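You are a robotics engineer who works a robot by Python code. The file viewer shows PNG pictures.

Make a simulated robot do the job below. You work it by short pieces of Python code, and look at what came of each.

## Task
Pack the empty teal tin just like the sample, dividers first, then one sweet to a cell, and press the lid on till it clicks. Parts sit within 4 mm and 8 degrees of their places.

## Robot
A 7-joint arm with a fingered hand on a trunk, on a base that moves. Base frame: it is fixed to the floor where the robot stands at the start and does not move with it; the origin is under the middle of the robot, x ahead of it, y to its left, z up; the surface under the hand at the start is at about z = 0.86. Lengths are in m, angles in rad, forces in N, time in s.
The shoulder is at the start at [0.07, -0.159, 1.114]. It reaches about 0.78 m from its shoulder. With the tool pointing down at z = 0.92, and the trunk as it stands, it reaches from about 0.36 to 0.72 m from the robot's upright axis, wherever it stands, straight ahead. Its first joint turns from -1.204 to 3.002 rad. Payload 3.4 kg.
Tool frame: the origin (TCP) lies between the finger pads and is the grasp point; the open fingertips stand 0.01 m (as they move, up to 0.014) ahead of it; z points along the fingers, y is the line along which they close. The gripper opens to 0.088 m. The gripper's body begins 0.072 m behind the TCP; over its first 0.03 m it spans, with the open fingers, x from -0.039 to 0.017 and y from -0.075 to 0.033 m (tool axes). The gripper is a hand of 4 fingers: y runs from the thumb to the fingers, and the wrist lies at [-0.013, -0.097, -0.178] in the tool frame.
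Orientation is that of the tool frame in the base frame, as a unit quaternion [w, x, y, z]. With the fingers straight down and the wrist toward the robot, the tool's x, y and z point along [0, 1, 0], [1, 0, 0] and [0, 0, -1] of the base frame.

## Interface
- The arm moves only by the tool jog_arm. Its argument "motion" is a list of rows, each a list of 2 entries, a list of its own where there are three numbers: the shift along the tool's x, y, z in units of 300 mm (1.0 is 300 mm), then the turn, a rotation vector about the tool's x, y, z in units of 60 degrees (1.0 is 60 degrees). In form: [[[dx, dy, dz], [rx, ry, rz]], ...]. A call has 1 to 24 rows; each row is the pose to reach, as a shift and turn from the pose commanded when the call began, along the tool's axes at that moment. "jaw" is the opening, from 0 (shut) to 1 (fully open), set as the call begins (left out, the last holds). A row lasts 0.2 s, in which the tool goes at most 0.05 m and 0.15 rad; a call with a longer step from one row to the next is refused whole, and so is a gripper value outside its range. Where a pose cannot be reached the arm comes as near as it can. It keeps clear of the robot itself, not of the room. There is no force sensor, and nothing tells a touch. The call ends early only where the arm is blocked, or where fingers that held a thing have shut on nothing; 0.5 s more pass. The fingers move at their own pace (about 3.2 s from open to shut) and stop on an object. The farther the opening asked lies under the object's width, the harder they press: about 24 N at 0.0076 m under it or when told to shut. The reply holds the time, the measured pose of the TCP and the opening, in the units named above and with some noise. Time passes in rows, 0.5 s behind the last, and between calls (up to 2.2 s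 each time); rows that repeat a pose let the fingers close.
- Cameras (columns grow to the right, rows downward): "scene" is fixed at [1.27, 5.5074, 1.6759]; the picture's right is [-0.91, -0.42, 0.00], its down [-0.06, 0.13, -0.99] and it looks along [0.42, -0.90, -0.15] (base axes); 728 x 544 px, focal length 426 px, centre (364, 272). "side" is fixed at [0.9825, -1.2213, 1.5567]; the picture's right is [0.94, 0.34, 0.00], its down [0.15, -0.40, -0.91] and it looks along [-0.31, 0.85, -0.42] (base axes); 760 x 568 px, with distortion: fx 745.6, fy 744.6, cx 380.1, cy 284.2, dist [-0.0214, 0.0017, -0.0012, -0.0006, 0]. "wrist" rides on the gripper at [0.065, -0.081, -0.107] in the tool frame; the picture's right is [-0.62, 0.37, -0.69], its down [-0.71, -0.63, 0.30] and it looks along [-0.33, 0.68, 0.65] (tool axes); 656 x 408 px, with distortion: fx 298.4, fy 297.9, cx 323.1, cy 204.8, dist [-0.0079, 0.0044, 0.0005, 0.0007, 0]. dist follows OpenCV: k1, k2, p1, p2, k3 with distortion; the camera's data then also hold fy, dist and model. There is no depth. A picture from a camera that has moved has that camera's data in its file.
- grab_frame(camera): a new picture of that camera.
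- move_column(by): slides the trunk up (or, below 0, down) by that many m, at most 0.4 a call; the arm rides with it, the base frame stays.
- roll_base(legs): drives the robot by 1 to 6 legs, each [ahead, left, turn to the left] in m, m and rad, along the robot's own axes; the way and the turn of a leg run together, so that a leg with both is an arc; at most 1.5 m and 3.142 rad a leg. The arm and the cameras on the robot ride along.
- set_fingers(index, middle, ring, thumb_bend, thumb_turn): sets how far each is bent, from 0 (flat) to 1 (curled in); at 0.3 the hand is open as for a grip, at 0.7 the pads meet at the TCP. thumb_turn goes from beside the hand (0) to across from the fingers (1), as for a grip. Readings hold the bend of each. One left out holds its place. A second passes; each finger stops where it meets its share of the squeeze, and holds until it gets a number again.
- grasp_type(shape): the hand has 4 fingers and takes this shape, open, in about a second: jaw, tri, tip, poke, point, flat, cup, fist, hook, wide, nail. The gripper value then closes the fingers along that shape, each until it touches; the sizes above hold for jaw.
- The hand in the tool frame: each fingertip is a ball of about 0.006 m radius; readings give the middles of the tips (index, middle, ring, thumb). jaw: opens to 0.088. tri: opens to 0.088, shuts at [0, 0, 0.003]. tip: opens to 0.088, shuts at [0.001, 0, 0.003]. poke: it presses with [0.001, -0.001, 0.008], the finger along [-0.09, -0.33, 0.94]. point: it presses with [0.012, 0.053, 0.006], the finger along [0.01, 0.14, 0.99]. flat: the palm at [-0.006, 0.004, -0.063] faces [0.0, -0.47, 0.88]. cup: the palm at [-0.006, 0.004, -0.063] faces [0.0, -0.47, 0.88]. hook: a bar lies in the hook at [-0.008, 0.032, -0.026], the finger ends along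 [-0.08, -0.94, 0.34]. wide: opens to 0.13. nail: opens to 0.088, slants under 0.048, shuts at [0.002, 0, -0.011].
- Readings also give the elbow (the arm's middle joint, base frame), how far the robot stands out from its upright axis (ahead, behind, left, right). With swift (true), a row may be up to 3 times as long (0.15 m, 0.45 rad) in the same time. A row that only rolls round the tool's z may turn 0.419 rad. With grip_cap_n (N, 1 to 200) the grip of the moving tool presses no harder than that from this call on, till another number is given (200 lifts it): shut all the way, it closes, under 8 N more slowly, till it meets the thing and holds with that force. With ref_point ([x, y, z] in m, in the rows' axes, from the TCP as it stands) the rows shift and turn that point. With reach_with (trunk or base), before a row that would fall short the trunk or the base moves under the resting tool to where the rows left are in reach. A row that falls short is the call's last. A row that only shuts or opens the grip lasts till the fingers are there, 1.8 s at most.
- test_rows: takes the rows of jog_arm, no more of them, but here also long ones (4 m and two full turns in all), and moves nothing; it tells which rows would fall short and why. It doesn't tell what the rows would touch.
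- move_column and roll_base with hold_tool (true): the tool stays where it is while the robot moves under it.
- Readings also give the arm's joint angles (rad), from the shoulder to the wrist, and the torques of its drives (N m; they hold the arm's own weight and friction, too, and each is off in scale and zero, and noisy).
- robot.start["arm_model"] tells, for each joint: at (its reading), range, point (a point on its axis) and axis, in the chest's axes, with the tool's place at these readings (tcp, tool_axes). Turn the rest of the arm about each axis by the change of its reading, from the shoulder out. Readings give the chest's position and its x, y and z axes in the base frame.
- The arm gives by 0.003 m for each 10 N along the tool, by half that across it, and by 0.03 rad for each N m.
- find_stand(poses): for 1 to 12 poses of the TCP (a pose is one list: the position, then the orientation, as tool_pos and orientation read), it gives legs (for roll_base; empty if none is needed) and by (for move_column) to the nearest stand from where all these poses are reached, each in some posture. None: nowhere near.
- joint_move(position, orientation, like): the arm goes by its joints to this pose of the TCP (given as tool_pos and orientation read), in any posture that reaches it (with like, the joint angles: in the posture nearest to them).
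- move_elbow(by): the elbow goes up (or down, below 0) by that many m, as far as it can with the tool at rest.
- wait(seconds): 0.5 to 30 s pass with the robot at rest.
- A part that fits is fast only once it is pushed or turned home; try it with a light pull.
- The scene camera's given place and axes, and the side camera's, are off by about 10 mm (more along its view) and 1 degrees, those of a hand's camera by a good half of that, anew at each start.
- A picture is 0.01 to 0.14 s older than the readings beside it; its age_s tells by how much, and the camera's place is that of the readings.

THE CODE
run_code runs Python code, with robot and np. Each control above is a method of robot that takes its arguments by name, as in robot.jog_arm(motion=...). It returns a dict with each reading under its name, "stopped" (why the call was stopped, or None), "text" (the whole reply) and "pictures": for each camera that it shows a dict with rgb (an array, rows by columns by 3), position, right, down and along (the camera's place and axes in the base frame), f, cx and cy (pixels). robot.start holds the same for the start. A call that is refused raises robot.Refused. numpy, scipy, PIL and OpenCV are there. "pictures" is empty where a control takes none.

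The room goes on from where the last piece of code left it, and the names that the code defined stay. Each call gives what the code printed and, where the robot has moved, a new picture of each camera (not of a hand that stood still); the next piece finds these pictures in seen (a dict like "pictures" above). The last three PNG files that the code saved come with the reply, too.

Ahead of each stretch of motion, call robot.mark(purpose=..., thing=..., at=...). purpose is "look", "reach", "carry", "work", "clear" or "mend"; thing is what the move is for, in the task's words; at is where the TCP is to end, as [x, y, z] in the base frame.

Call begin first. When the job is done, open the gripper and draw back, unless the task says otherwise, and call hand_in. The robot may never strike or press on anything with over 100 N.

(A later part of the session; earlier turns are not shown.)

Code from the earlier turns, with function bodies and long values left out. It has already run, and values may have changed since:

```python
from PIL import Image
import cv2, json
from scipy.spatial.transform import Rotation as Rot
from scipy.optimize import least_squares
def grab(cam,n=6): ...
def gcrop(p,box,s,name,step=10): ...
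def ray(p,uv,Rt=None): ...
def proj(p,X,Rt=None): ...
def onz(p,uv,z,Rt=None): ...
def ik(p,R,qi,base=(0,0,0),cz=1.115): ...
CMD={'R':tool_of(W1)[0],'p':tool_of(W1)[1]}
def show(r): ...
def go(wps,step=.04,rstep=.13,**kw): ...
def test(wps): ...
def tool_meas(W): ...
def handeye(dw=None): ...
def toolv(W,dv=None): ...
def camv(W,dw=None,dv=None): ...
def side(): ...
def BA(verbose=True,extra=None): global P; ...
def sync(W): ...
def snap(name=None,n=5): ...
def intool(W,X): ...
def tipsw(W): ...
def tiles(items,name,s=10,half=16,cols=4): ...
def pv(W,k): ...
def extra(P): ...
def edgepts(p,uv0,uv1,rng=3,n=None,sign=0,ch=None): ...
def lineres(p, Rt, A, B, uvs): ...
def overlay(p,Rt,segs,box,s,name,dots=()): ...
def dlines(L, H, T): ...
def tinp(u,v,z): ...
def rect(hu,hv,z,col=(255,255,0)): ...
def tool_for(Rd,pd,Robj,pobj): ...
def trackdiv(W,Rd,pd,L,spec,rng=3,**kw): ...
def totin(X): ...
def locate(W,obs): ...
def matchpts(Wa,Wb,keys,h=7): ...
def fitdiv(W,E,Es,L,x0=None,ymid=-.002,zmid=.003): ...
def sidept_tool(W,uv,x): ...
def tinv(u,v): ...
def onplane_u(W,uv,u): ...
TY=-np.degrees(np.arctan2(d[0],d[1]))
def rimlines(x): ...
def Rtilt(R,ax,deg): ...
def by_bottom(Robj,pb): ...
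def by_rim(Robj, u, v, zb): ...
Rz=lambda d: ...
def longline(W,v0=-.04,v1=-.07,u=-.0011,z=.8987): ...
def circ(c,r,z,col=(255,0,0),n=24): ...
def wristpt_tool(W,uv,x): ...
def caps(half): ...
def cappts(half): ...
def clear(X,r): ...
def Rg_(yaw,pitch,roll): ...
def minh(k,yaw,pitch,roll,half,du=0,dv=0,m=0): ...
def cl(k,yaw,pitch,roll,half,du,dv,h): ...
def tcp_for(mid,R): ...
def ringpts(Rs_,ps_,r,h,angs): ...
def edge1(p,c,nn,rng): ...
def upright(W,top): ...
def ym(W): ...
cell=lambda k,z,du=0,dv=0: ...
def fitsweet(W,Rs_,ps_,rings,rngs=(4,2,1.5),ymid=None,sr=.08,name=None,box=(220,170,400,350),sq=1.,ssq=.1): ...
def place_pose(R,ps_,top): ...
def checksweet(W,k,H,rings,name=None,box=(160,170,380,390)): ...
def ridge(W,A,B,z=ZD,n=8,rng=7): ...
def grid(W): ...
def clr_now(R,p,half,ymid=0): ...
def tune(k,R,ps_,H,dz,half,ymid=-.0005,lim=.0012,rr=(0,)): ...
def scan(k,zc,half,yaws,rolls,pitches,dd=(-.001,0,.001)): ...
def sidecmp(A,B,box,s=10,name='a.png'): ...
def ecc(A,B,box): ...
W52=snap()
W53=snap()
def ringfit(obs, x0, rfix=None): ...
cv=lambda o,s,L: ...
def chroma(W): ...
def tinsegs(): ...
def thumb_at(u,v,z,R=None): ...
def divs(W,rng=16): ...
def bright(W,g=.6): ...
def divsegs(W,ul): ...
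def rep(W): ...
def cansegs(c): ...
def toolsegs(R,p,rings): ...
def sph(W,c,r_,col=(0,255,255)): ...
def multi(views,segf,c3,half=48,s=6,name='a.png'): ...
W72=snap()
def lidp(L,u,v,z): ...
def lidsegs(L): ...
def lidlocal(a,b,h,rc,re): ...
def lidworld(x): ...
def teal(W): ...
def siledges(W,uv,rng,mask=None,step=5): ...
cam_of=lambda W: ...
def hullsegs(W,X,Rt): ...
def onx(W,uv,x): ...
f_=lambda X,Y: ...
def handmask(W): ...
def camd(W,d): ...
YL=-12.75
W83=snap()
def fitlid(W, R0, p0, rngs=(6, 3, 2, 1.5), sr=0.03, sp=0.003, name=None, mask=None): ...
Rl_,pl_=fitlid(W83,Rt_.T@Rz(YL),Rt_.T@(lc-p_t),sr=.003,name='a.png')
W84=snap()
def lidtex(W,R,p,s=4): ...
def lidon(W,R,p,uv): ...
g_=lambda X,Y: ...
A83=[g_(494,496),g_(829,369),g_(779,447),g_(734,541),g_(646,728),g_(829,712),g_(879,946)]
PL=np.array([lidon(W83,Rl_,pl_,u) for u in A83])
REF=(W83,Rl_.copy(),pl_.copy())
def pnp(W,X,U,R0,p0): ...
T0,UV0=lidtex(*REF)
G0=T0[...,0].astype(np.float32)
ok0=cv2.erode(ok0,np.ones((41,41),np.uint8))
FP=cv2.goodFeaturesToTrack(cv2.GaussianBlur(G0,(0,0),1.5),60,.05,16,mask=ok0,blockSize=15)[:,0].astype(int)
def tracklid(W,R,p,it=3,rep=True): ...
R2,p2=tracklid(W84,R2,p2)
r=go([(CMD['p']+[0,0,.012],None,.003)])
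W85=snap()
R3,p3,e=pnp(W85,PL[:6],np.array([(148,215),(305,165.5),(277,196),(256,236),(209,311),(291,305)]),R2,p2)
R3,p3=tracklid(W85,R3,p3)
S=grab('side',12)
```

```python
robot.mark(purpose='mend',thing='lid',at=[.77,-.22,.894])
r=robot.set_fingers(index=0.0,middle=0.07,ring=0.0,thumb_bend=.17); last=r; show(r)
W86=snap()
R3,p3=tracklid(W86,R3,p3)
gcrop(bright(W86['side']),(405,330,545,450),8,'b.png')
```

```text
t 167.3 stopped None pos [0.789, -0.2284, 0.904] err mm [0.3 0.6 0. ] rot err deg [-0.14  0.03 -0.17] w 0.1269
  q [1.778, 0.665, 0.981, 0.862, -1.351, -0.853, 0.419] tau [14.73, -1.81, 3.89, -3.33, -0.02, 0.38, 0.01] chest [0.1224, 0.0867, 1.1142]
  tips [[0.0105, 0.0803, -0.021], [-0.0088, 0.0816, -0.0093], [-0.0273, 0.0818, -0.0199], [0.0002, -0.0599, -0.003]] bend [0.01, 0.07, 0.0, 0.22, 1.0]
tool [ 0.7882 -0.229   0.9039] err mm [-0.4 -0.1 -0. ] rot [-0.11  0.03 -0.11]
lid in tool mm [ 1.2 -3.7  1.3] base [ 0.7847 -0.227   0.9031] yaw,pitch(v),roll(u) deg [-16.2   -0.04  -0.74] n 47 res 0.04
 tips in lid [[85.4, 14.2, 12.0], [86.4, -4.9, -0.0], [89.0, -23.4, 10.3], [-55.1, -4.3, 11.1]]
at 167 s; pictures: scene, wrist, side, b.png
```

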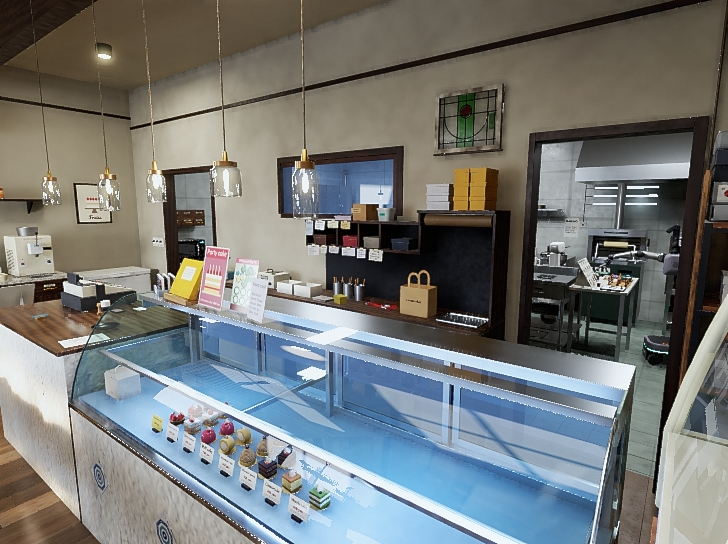

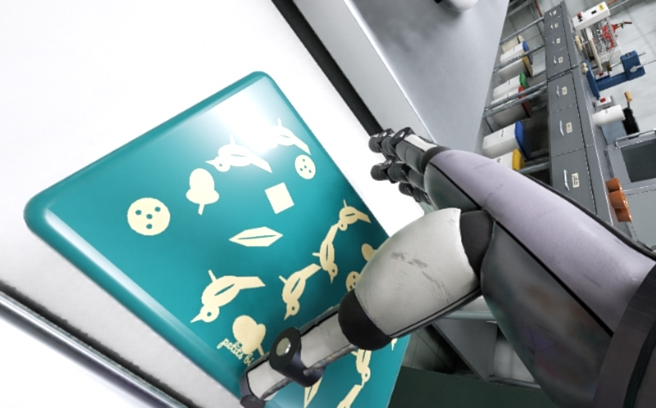

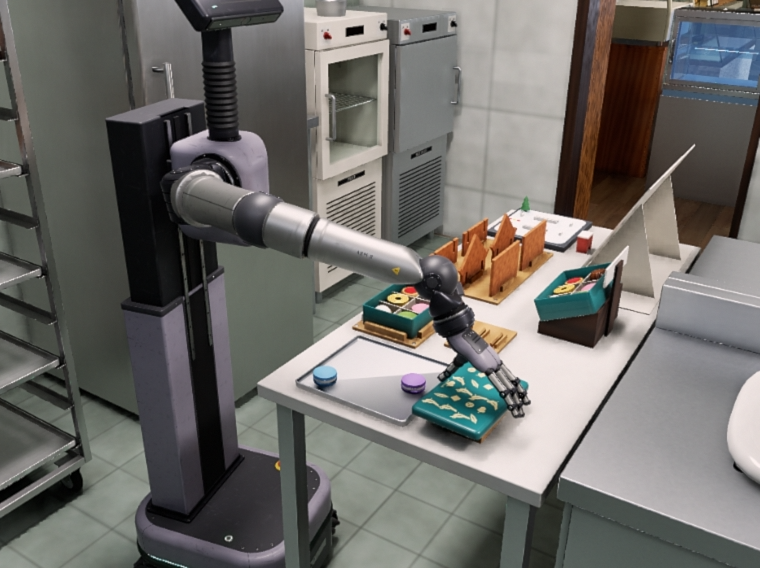

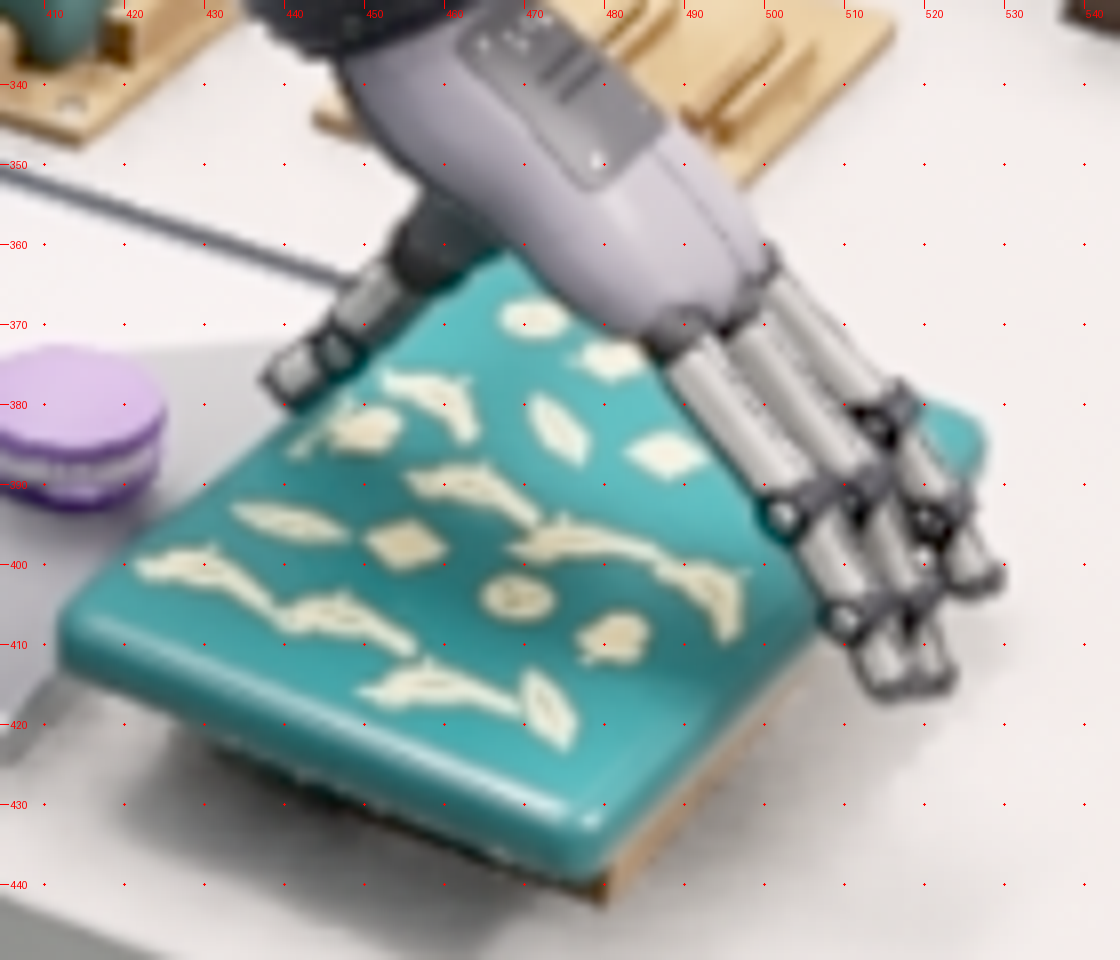

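```python
Rt_,p_t=toolv(W86); lc=Rt_@p3+p_t; RLid=Rz(-16.2)
RL2=Rg_(YL,4.3,0); tp=np.array(last['fingertips'])
pl=lc+RLid@[.0698,0,-.003]-RL2@tp[1]
print(pl,np.round((np.vstack([tp,[0,-.051,.0008],[-.009,.084,-.0108]])@RL2.T+pl-lc)@RLid*1000,1).tolist())
robot.mark(purpose='mend',thing='lid',at=pl.tolist())
r=go([((CMD['p']+pl)/2*[1,1,0]+[0,0,.9055],Rg_(YL,5.8,0)),(pl+[.001,0,.009],RL2),(pl+[0,0,.0045],RL2),(pl,RL2,.0025)])
W87=snap()
Rt_,p_t=toolv(W87); Rw=toolv(W86)[0]@R3
R3,p3=tracklid(W87,Rt_.T@Rw,Rt_.T@(lc-p_t))
gcrop(bright(W87['side']),(405,330,545,450),8,'b.png')
```

```text
[ 0.7737 -0.2198  0.897 ] [[68.2, 19.2, 8.8], [69.8, -0.0, -3.0], [71.9, -18.4, 7.6], [-72.1, 0.5, 1.3], [-63.5, 0.8, -3.1], [72.3, -0.0, -1.7]]
t 168.9 stopped None pos [0.7729, -0.2192, 0.8977] err mm [-0.8  0.6  0.7] rot err deg [ 0.04  0.26 -0.09] w 0.1269
  q [1.855, 0.74, 0.897, 1.084, -1.471, -0.766, 0.604] tau [14.52, -1.51, 3.97, -3.24, -0.14, 0.43, 0.02] chest [0.1223, 0.0867, 1.1142]
  tips [[0.0105, 0.0803, -0.021], [-0.0088, 0.0816, -0.0093], [-0.0273, 0.0818, -0.0199], [0.0002, -0.0599, -0.003]] bend [0.0, 0.07, 0.0, 0.24, 1.0]
tool [ 0.7733 -0.2195  0.8978] err mm [-0.4  0.3  0.8] rot [ 0.08  0.34 -0.02]
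lid in tool mm [-5.3 12.1 -7.2] base [ 0.7844 -0.2275  0.904 ] yaw,pitch(v),roll(u) deg [-16.11   0.11  -0.49] n 48 res 0.03
 tips in lid [[68.0, 19.7, 8.6], [69.5, 0.6, -3.4], [71.7, -17.9, 7.0], [-72.3, 1.3, 1.6]]
at 169 s; pictures: scene, wrist, side, b.png
```

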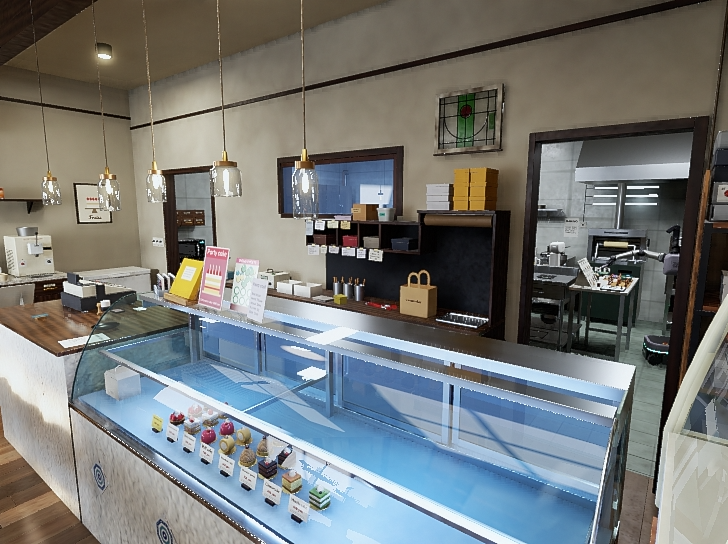

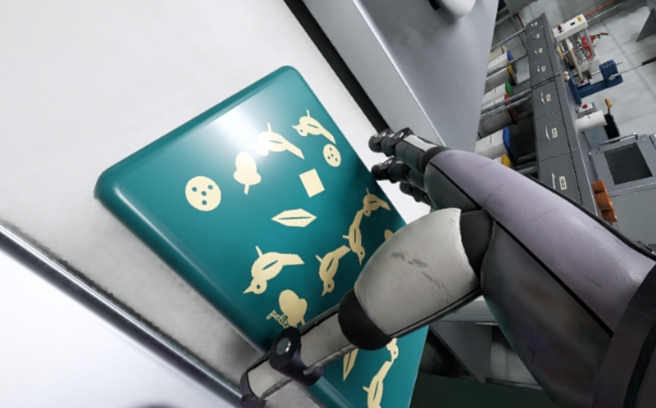

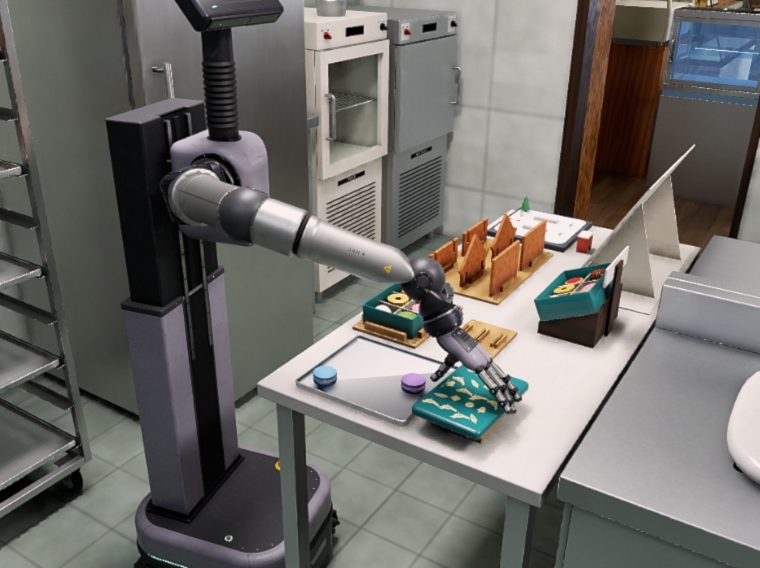

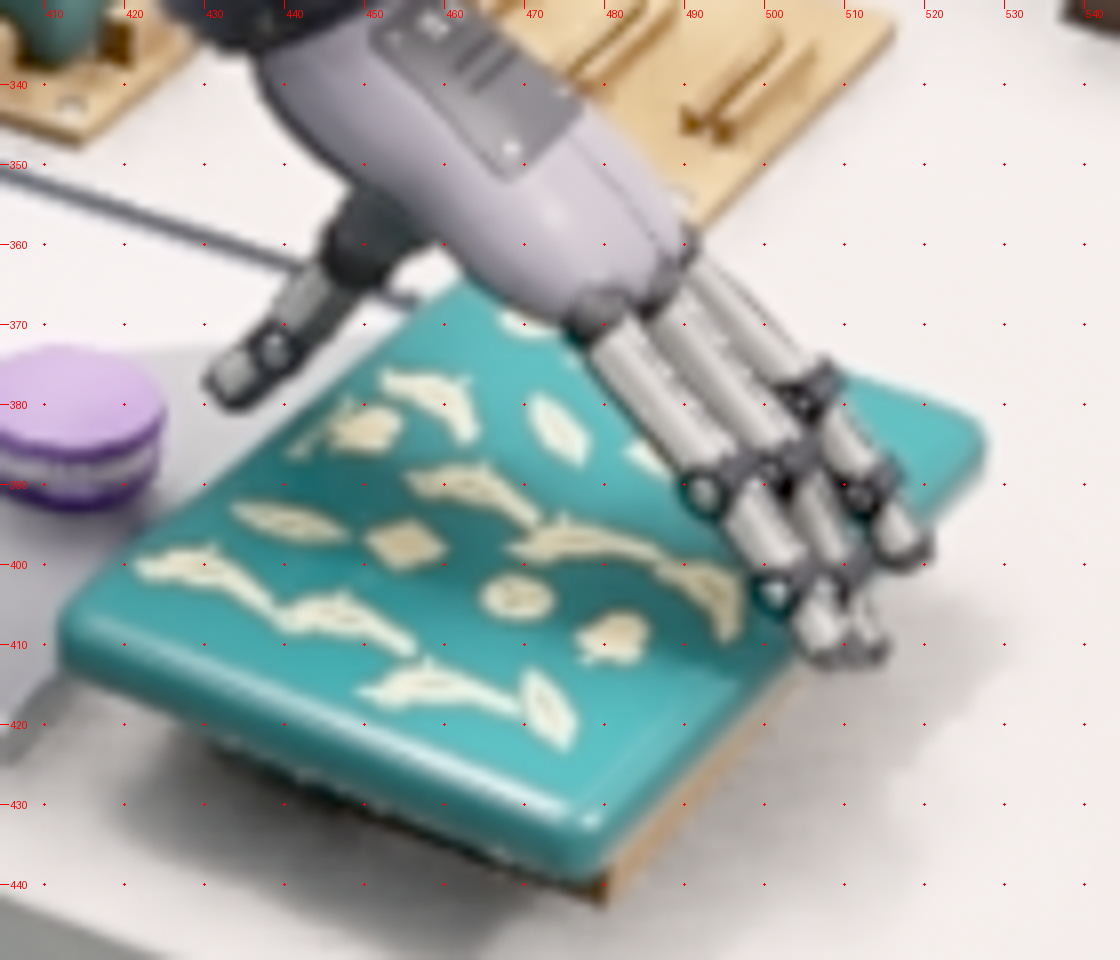

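```python
r=robot.set_fingers(thumb_bend=.32); last=r; show(r)
W88=snap()
R4,p4=fitlid(W88,R3,p3+R3@[.003,0,0],rngs=(8,4,2))
R4,p4=tracklid(W88,R4,p4)
gcrop(bright(W88['side']),(405,330,545,450),8,'b.png')
```

```text
t 170.0 stopped None pos [0.7736, -0.2193, 0.8984] err mm [-0.1  0.5  1.4] rot err deg [ 0.11  0.17 -0.09] w 0.1162
  q [1.859, 0.744, 0.897, 1.087, -1.471, -0.768, 0.604] tau [12.52, -2.06, 3.24, -3.48, -0.14, 0.15, -0.04] chest [0.1218, 0.0873, 1.1149]
  tips [[0.0105, 0.0803, -0.021], [-0.01, 0.0841, -0.0106], [-0.0273, 0.0818, -0.0199], [-0.0023, -0.0484, 0.0011]] bend [0.0, 0.04, 0.0, 0.23, 1.0]
tool [ 0.7733 -0.2191  0.8986] err mm [-0.4  0.7  1.6] rot [ 0.09  0.23 -0.02]
lid in tool mm [-6.2 18.6 -7. ] base [ 0.7905 -0.2294  0.9041] yaw,pitch(v),roll(u) deg [-15.47  -0.36   0.66] n 126 res 0.16
lid in tool mm [-5.8 18.9 -6.2] base [ 0.7909 -0.2291  0.9033] yaw,pitch(v),roll(u) deg [-15.83  -1.75  -0.4 ] n 48 res 0.03
 tips in lid [[61.7, 19.5, 8.2], [65.4, -0.7, -2.8], [65.1, -18.1, 6.6], [-67.8, -0.1, 0.1]]
at 170 s; pictures: scene, wrist, side, b.png
```

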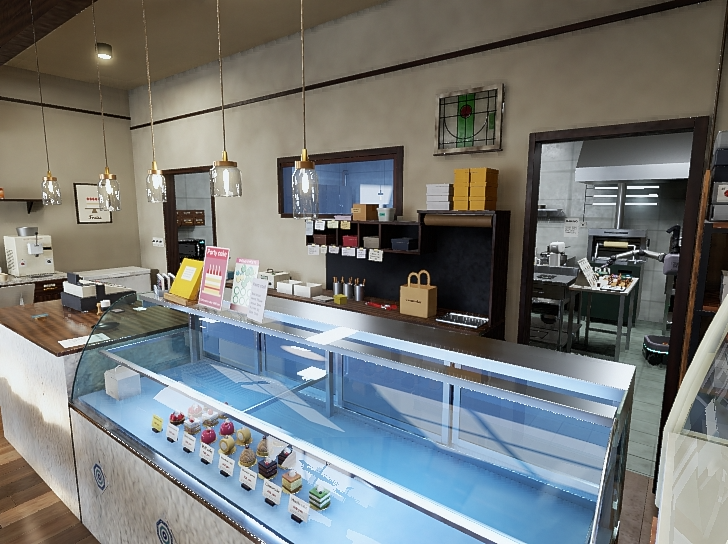

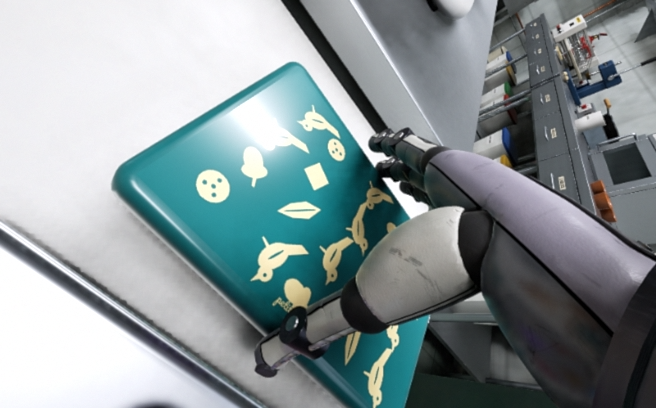

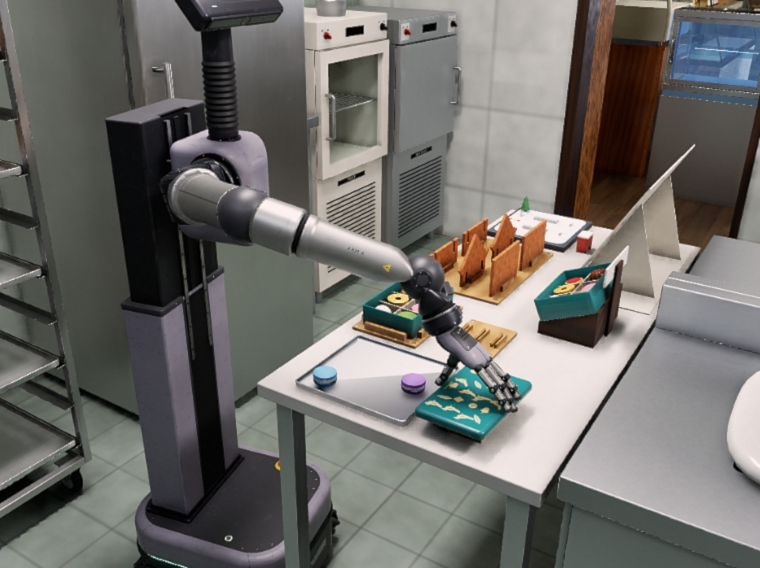

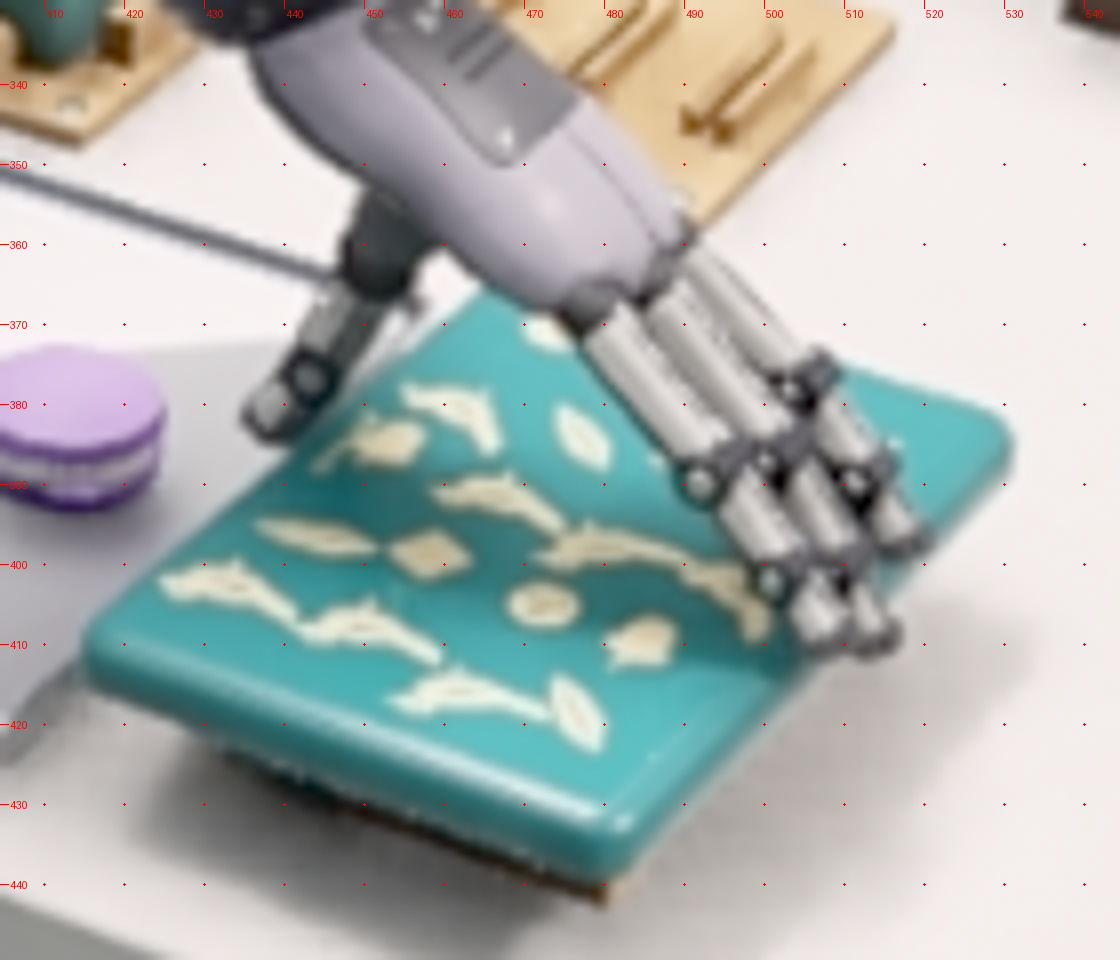

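```python
robot.mark(purpose='carry',thing='lid',at=(tinp(-.02,.004,.91)).tolist())
r=go([(CMD['p']+[0,0,.009],None,.00225)])
W89=snap()
if r['stopped']: sync(W89)
try:
    R5,p5=tracklid(W89,R4,p4)
except Exception as e: print(e)
gcrop(bright(W89['side']),(405,330,545,450),8,'b.png')
```

```text
t 171.4 stopped None pos [0.7732, -0.2189, 0.9062] err mm [-0.5  0.9  0.2] rot err deg [ 0.04  0.26 -0.09] w 0.1092
  q [1.876, 0.744, 0.897, 1.089, -1.464, -0.784, 0.599] tau [14.49, -2.71, 4.45, -3.23, -0.1, 0.36, 0.02] chest [0.1227, 0.0877, 1.1131]
  tips [[0.0105, 0.0803, -0.021], [-0.0084, 0.0828, -0.0092], [-0.0273, 0.0818, -0.0199], [-0.0033, -0.0397, 0.0043]] bend [0.0, 0.06, 0.0, 0.32, 1.0]
tool [ 0.7734 -0.218   0.9064] err mm [-0.3  1.8  0.4] rot [ 0.05  0.35 -0.  ]
lid in tool mm [-6.6 27.4  1. ] base [ 0.7984 -0.2305  0.9032] yaw,pitch(v),roll(u) deg [-15.39   0.11  -0.53] n 48 res 0.04
 tips in lid [[53.7, 19.5, 17.9], [56.1, 0.8, 5.8], [56.8, -18.2, 16.4], [-67.2, 0.2, 2.0]]
at 171 s; pictures: scene, wrist, side, b.png
```

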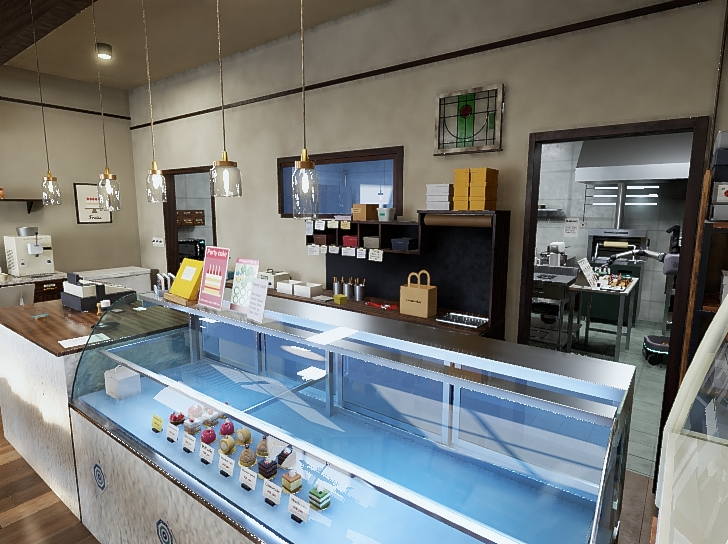

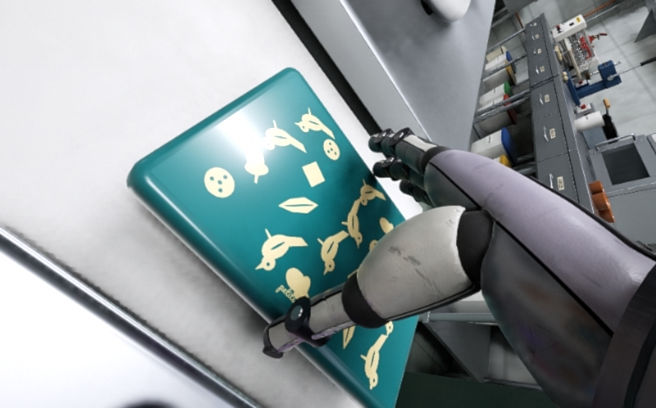

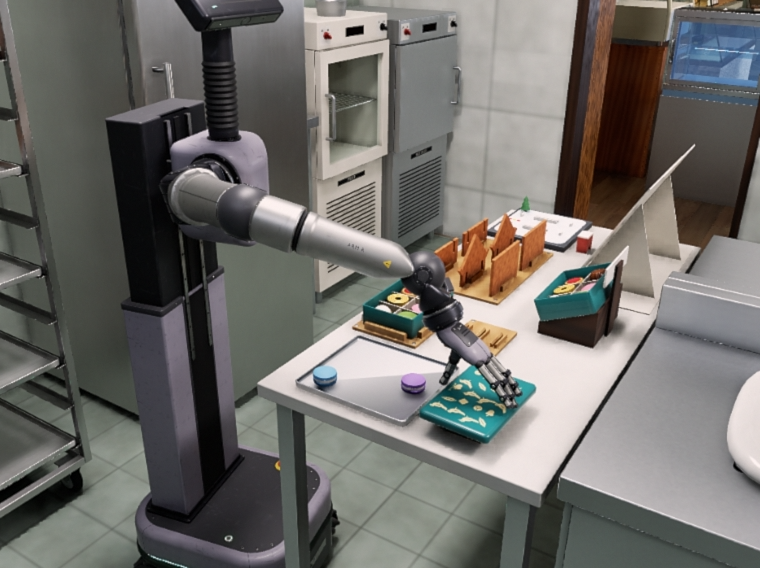

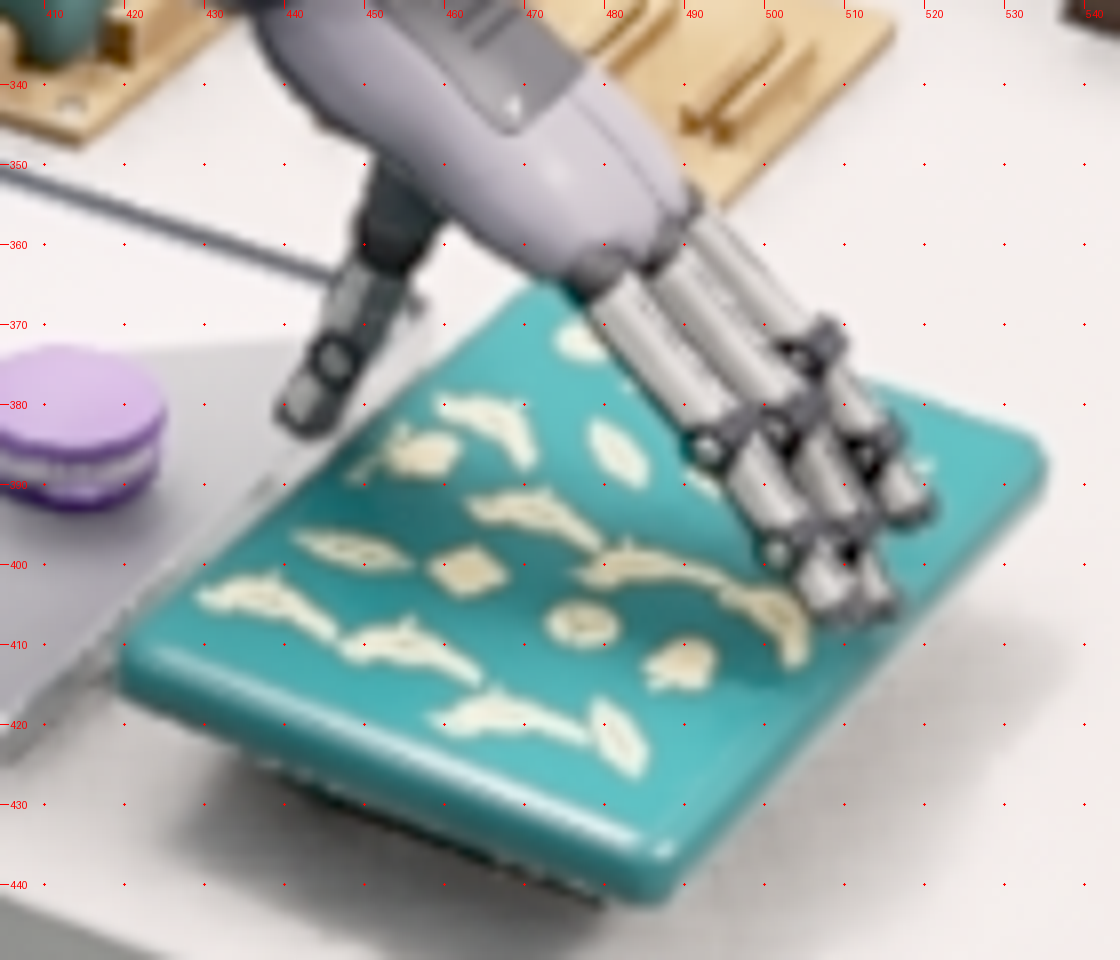

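```python
robot.mark(purpose='mend',thing='lid',at=[.783,-.221,.897])
r=robot.set_fingers(middle=0.0,thumb_bend=.27); last=r; show(r)
W90=snap()
R5,p5=tracklid(W90,R5,p5)
gcrop(bright(W90['side']),(425,335,545,425),10,'b.png')
gcrop(bright(W90),(220,100,460,408),3,'a.png')
```

```text
t 172.3 stopped None pos [0.7734, -0.2187, 0.9062] err mm [-0.3  1.1  0.2] rot err deg [ 0.04  0.26 -0.09] w 0.1195
  q [1.876, 0.744, 0.897, 1.089, -1.464, -0.784, 0.599] tau [13.68, -2.31, 4.42, -3.27, -0.1, 0.35, 0.02] chest [0.1228, 0.0877, 1.1131]
  tips [[0.0105, 0.0803, -0.021], [-0.0091, 0.0883, -0.0156], [-0.0273, 0.0818, -0.0199], [-0.0084, -0.0515, 0.0003]] bend [0.0, 0.02, 0.0, 0.29, 1.0]
tool [ 0.7736 -0.2178  0.9064] err mm [-0.1  2.   0.4] rot [0.05 0.34 0.01]
lid in tool mm [-6.9 27.3  1.1] base [ 0.7985 -0.2306  0.9031] yaw,pitch(v),roll(u) deg [-15.44   0.12  -0.55] n 48 res 0.03
 tips in lid [[53.7, 19.8, 18.1], [62.1, 0.7, 11.9], [56.9, -17.9, 16.5], [-78.4, -5.2, 7.0]]
at 172 s; pictures: scene, wrist, side, b.png, a.png
```

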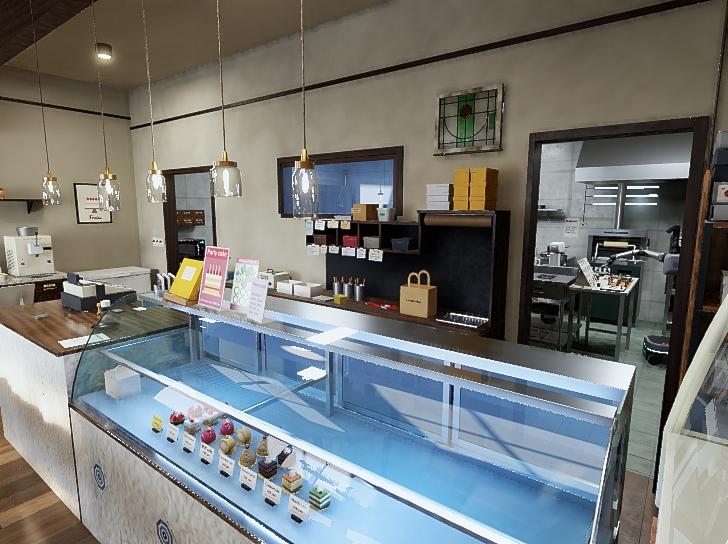

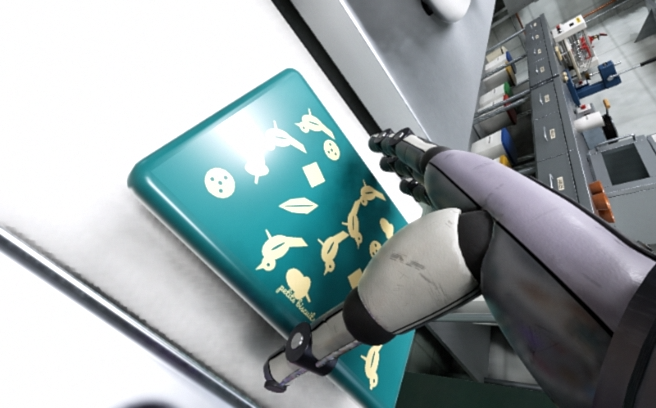

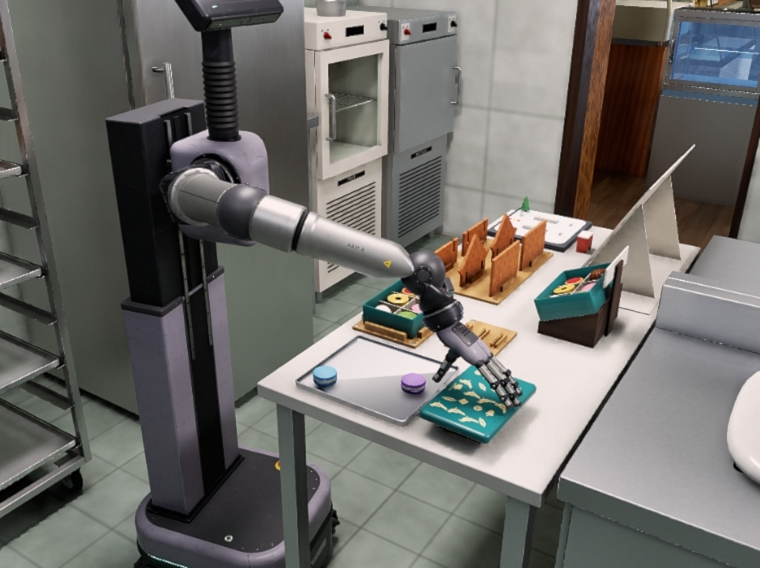

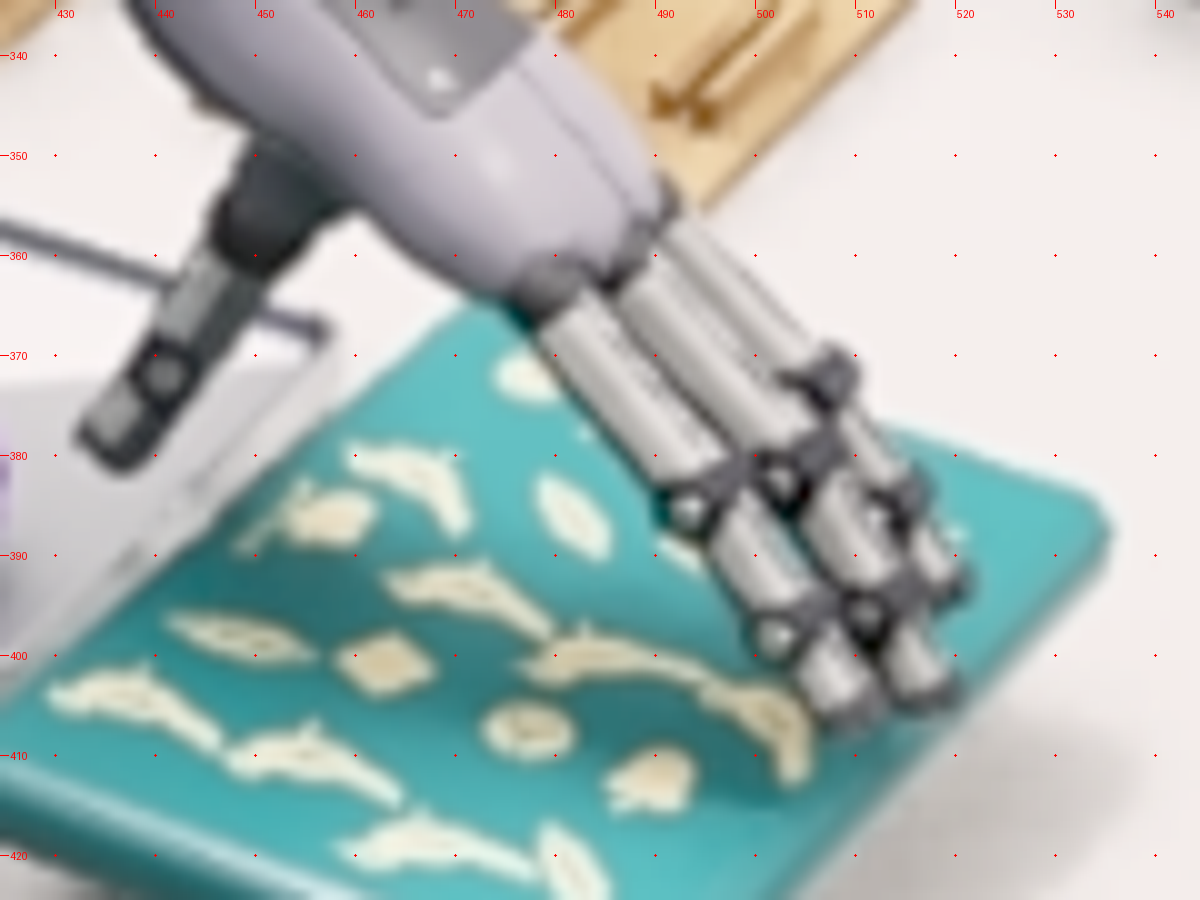

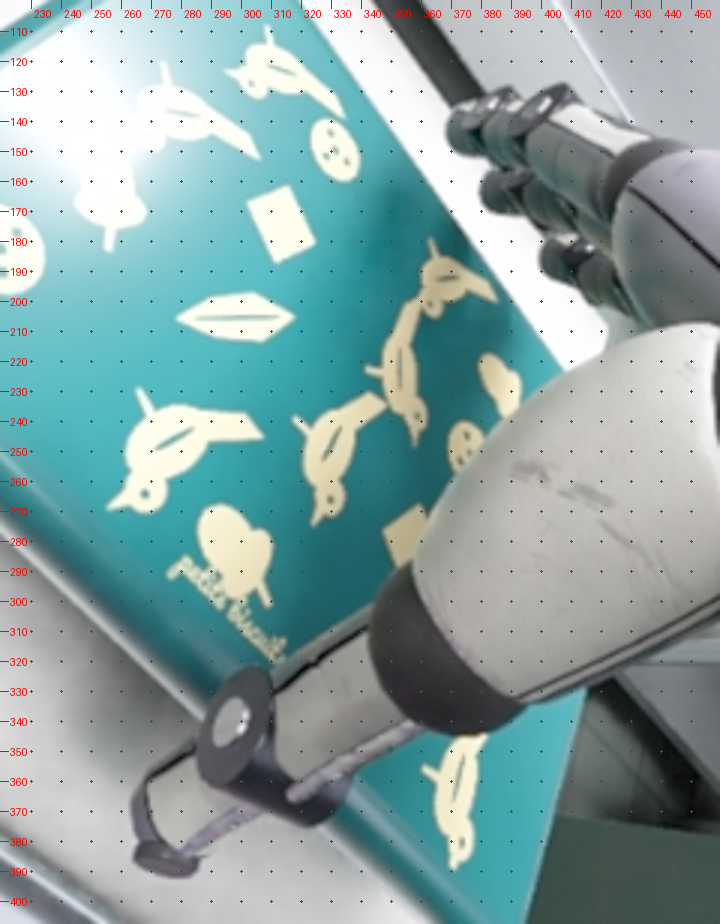

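```python
print(onx(W90,(296,340),.001))
Rt_,p_t=toolv(W90); lc=Rt_@p5+p_t; RLid=Rz(-15.4); Rw=Rt_@R5
RL2=Rg_(-15.1,4.5,0); tp=np.array(last['fingertips'])
pl=lc+RLid@[-.0688,0,-.002]-RL2@tp[3]
print(pl,np.round((np.vstack([tp,[-.009,.082,-.0095]])@RL2.T+pl-lc)@RLid*1000,1).tolist())
pc=pl-[0,.0008,0]
r=go([(pc+[-.002,0,.009],RL2),(pc+[0,0,.005],RL2),(pc,RL2,.0025)],grip_cap_n=11)
W91=snap()
Rt_,p_t=toolv(W91)
R5,p5=tracklid(W91,Rt_.T@Rw,Rt_.T@(lc-p_t))
gcrop(bright(W91['side']),(425,335,545,425),10,'b.png')
```

```text
[  1.  -44.5 -14.6]
[ 0.784  -0.2176  0.8973] [[64.2, 19.6, 8.9], [71.8, 0.0, 2.9], [65.8, -18.2, 7.7], [-68.8, 0.0, -2.0], [65.1, 0.1, -2.7]]
t 173.7 stopped None pos [0.7833, -0.2175, 0.8987] err mm [-0.7  0.9  1.4] rot err deg [0.25 0.21 0.05] w 0.12
  q [1.834, 0.689, 0.897, 1.004, -1.44, -0.78, 0.613] tau [13.63, -2.35, 3.68, -3.41, -0.15, 0.42, 0.03] chest [0.1228, 0.0878, 1.1131]
  tips [[0.0105, 0.0803, -0.021], [-0.009, 0.0874, -0.016], [-0.0273, 0.0818, -0.0199], [-0.0121, -0.0516, -0.0011]] bend [0.0, 0.01, 0.0, 0.21, 1.0]
tool [ 0.7845 -0.2176  0.8982] err mm [0.5 0.7 0.9] rot [0.22 0.16 0.11]
lid in tool mm [-9.8 18.2 -6.3] base [ 0.8    -0.2319  0.903 ] yaw,pitch(v),roll(u) deg [-14.57   0.02  -0.35] n 48 res 0.04
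 tips in lid [[63.2, 19.7, 9.7], [69.7, 0.2, 4.0], [64.3, -18.1, 8.2], [-70.1, -1.8, 0.5]]
at 174 s; pictures: scene, wrist, side, b.png
```

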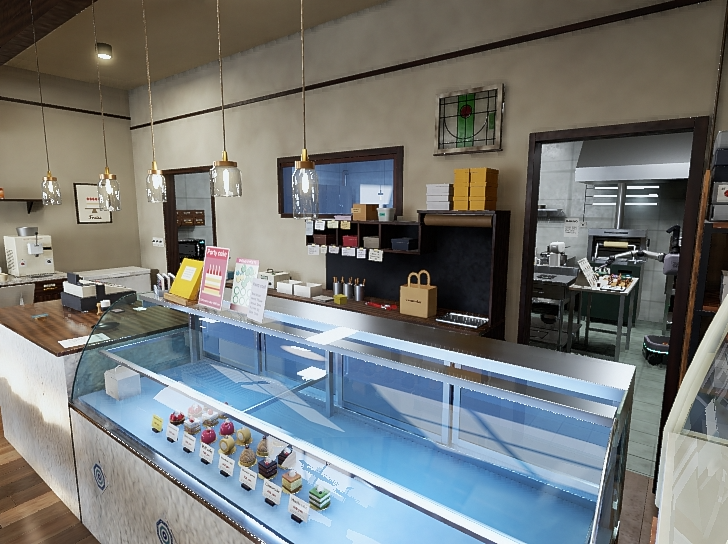

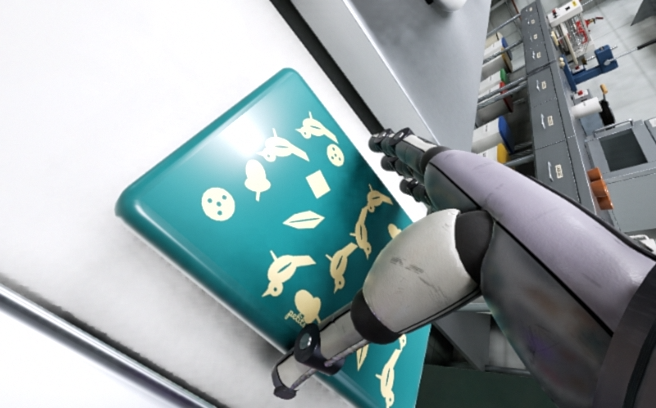

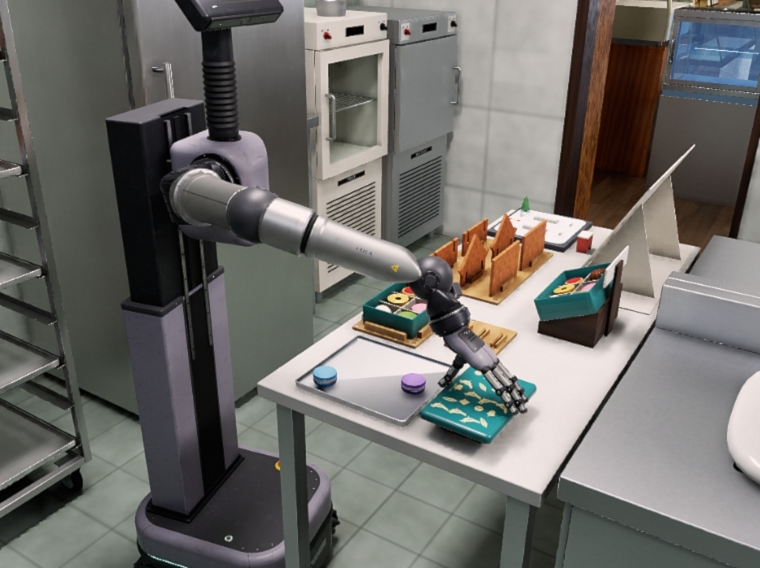

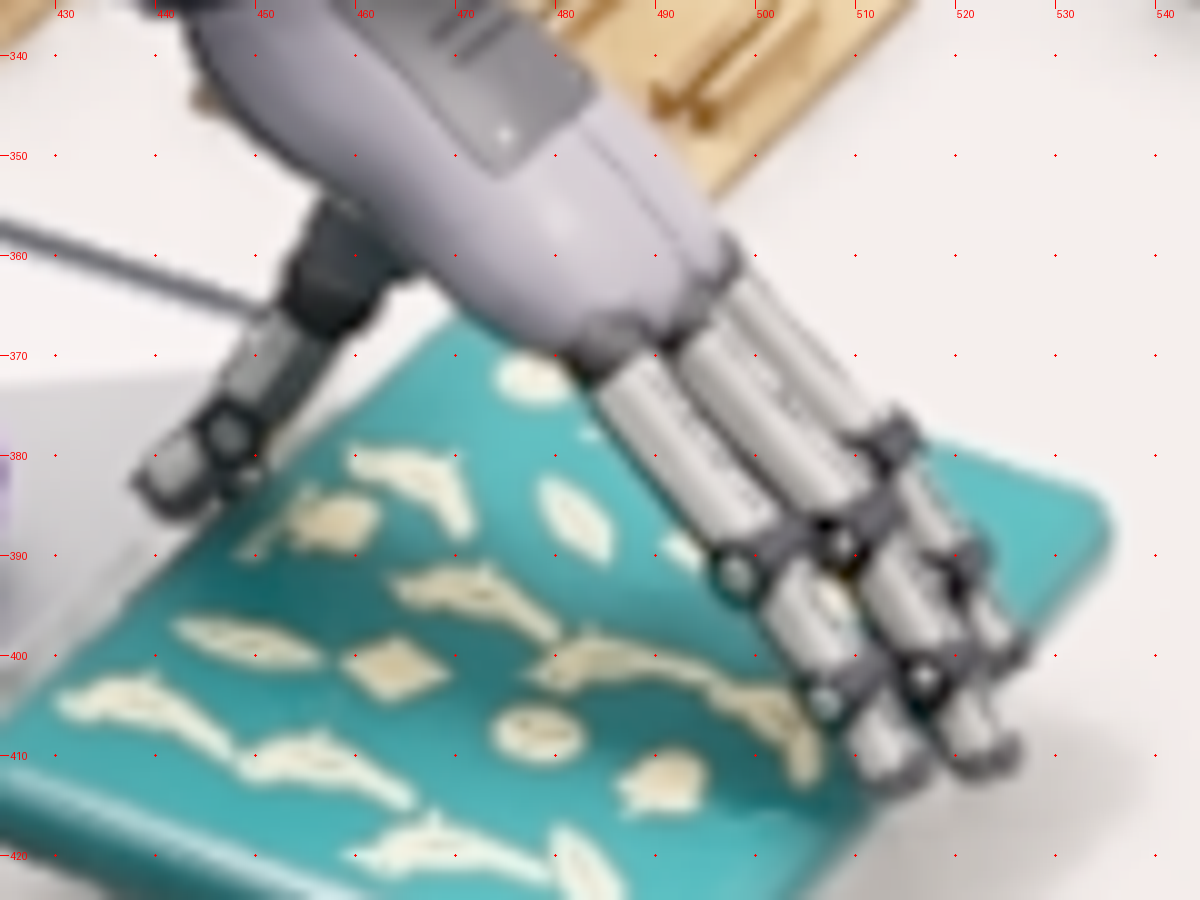

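```python
def Rflip(yaw,tilt,roll=0): return Rg_(yaw+180,90-tilt,0)@Rot.from_euler('z',roll,degrees=True).as_matrix()
print(np.round(Rflip(0,15),2))
Rt_,p_t=toolv(W91); lc=Rt_@p5+p_t; YL=-14.6; RLid=Rz(YL)
# tray's far rim from two close views
for W,uvs in ((W87,[(0,224),(120,318),(230,404)]),(W91,[(0,288),(100,343),(205,400)]),(W52,[(303,120),(305,220)]),(W53,[(335,100),(341,220)])):
    for z in (.870,.874,.878): print(z,[np.round((onz(W,u,z,camv(W))-lc)@RLid*1000)[:2].tolist() for u in uvs],end=' | ')
    print()
q=np.array(last['joint angles']); q[6]-=np.pi
e=lc+RLid@[-.051,0,0]
for p,R in (([e[0],e[1],.96],Rflip(YL,42)),([e[0],e[1],.9],Rflip(YL,42)),([e[0],e[1],.916],Rflip(YL,27)),([e[0],e[1],.97],Rflip(YL,14)),(tinp(-.06,0,.97),Rflip(TY,14)),(tinp(-.06,0,.915),Rflip(TY,10))):
    q,e1,e2=ik(p,R,q,(.122,.087,0)); print(np.round(q,2),round(e1,4),round(e2,3))
ax7=np.array([0,.602,.798]); R0=CMD['R']; hp=np.array([e[0],e[1],.96])
test([(CMD['p']+[0,0,.04],R0)]+[(hp+[0,0,.01],R0@Rot.from_rotvec(-a*ax7).as_matrix()) for a in (.8,1.6,2.4)]+[(hp,Rflip(YL,42)),([e[0],e[1],.9],Rflip(YL,42)),([e[0],e[1],.916],Rflip(YL,27)),([e[0],e[1],.97],Rflip(YL,14)),([.65,-.07,.97],Rflip(TY,14)),(tinp(-.06,0,.97),Rflip(TY,14)),(tinp(-.06,0,.915),Rflip(TY,8))])
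```

```text
[[-0.   -0.26  0.97]
 [-1.    0.   -0.  ]
 [ 0.   -0.97 -0.26]]
0.87 [[-93.0, 97.0], [-94.0, 48.0], [-95.0, -11.0]] | 0.874 [[-94.0, 96.0], [-95.0, 49.0], [-96.0, -9.0]] | 0.878 [[-94.0, 96.0], [-95.0, 49.0], [-96.0, -7.0]] | 
0.87 [[-93.0, 89.0], [-92.0, 55.0], [-89.0, 7.0]] | 0.874 [[-93.0, 89.0], [-92.0, 55.0], [-89.0, 9.0]] | 0.878 [[-93.0, 88.0], [-92.0, 56.0], [-89.0, 11.0]] | 
0.87 [[-86.0, 53.0], [-85.0, -28.0]] | 0.874 [[-92.0, 50.0], [-90.0, -30.0]] | 0.878 [[-97.0, 46.0], [-96.0, -31.0]] | 
0.87 [[-89.0, 54.0], [-86.0, -36.0]] | 0.874 [[-96.0, 49.0], [-94.0, -37.0]] | 0.878 [[-103.0, 44.0], [-101.0, -39.0]] | 
[ 1.98  0.74  0.95  1.14 -1.25 -1.24 -2.59] 0.0 0.0
[ 1.84  0.75  0.98  1.14 -1.32 -1.14 -2.56] 0.0 0.0
[ 2.01  0.84  0.79  1.46 -1.58 -0.86 -2.26] 0.0 0.0
[ 2.18  0.91  0.7   1.65 -1.88 -0.79 -1.99] 0.0 0.0
[ 2.26  0.26  1.03  2.36 -1.87 -1.31 -0.82] 0.0 0.0
[ 2.13  0.11  0.89  2.34 -2.1  -1.33 -0.6 ] 0.0 0.0
every row is in reach
fingertips at the last pose, as now bent (base frame): [[0.496, 0.069, 0.838], [0.504, 0.086, 0.83], [0.505, 0.105, 0.836], [0.538, 0.082, 0.965]]
at 174 s; pictures: scene, wrist, side
```

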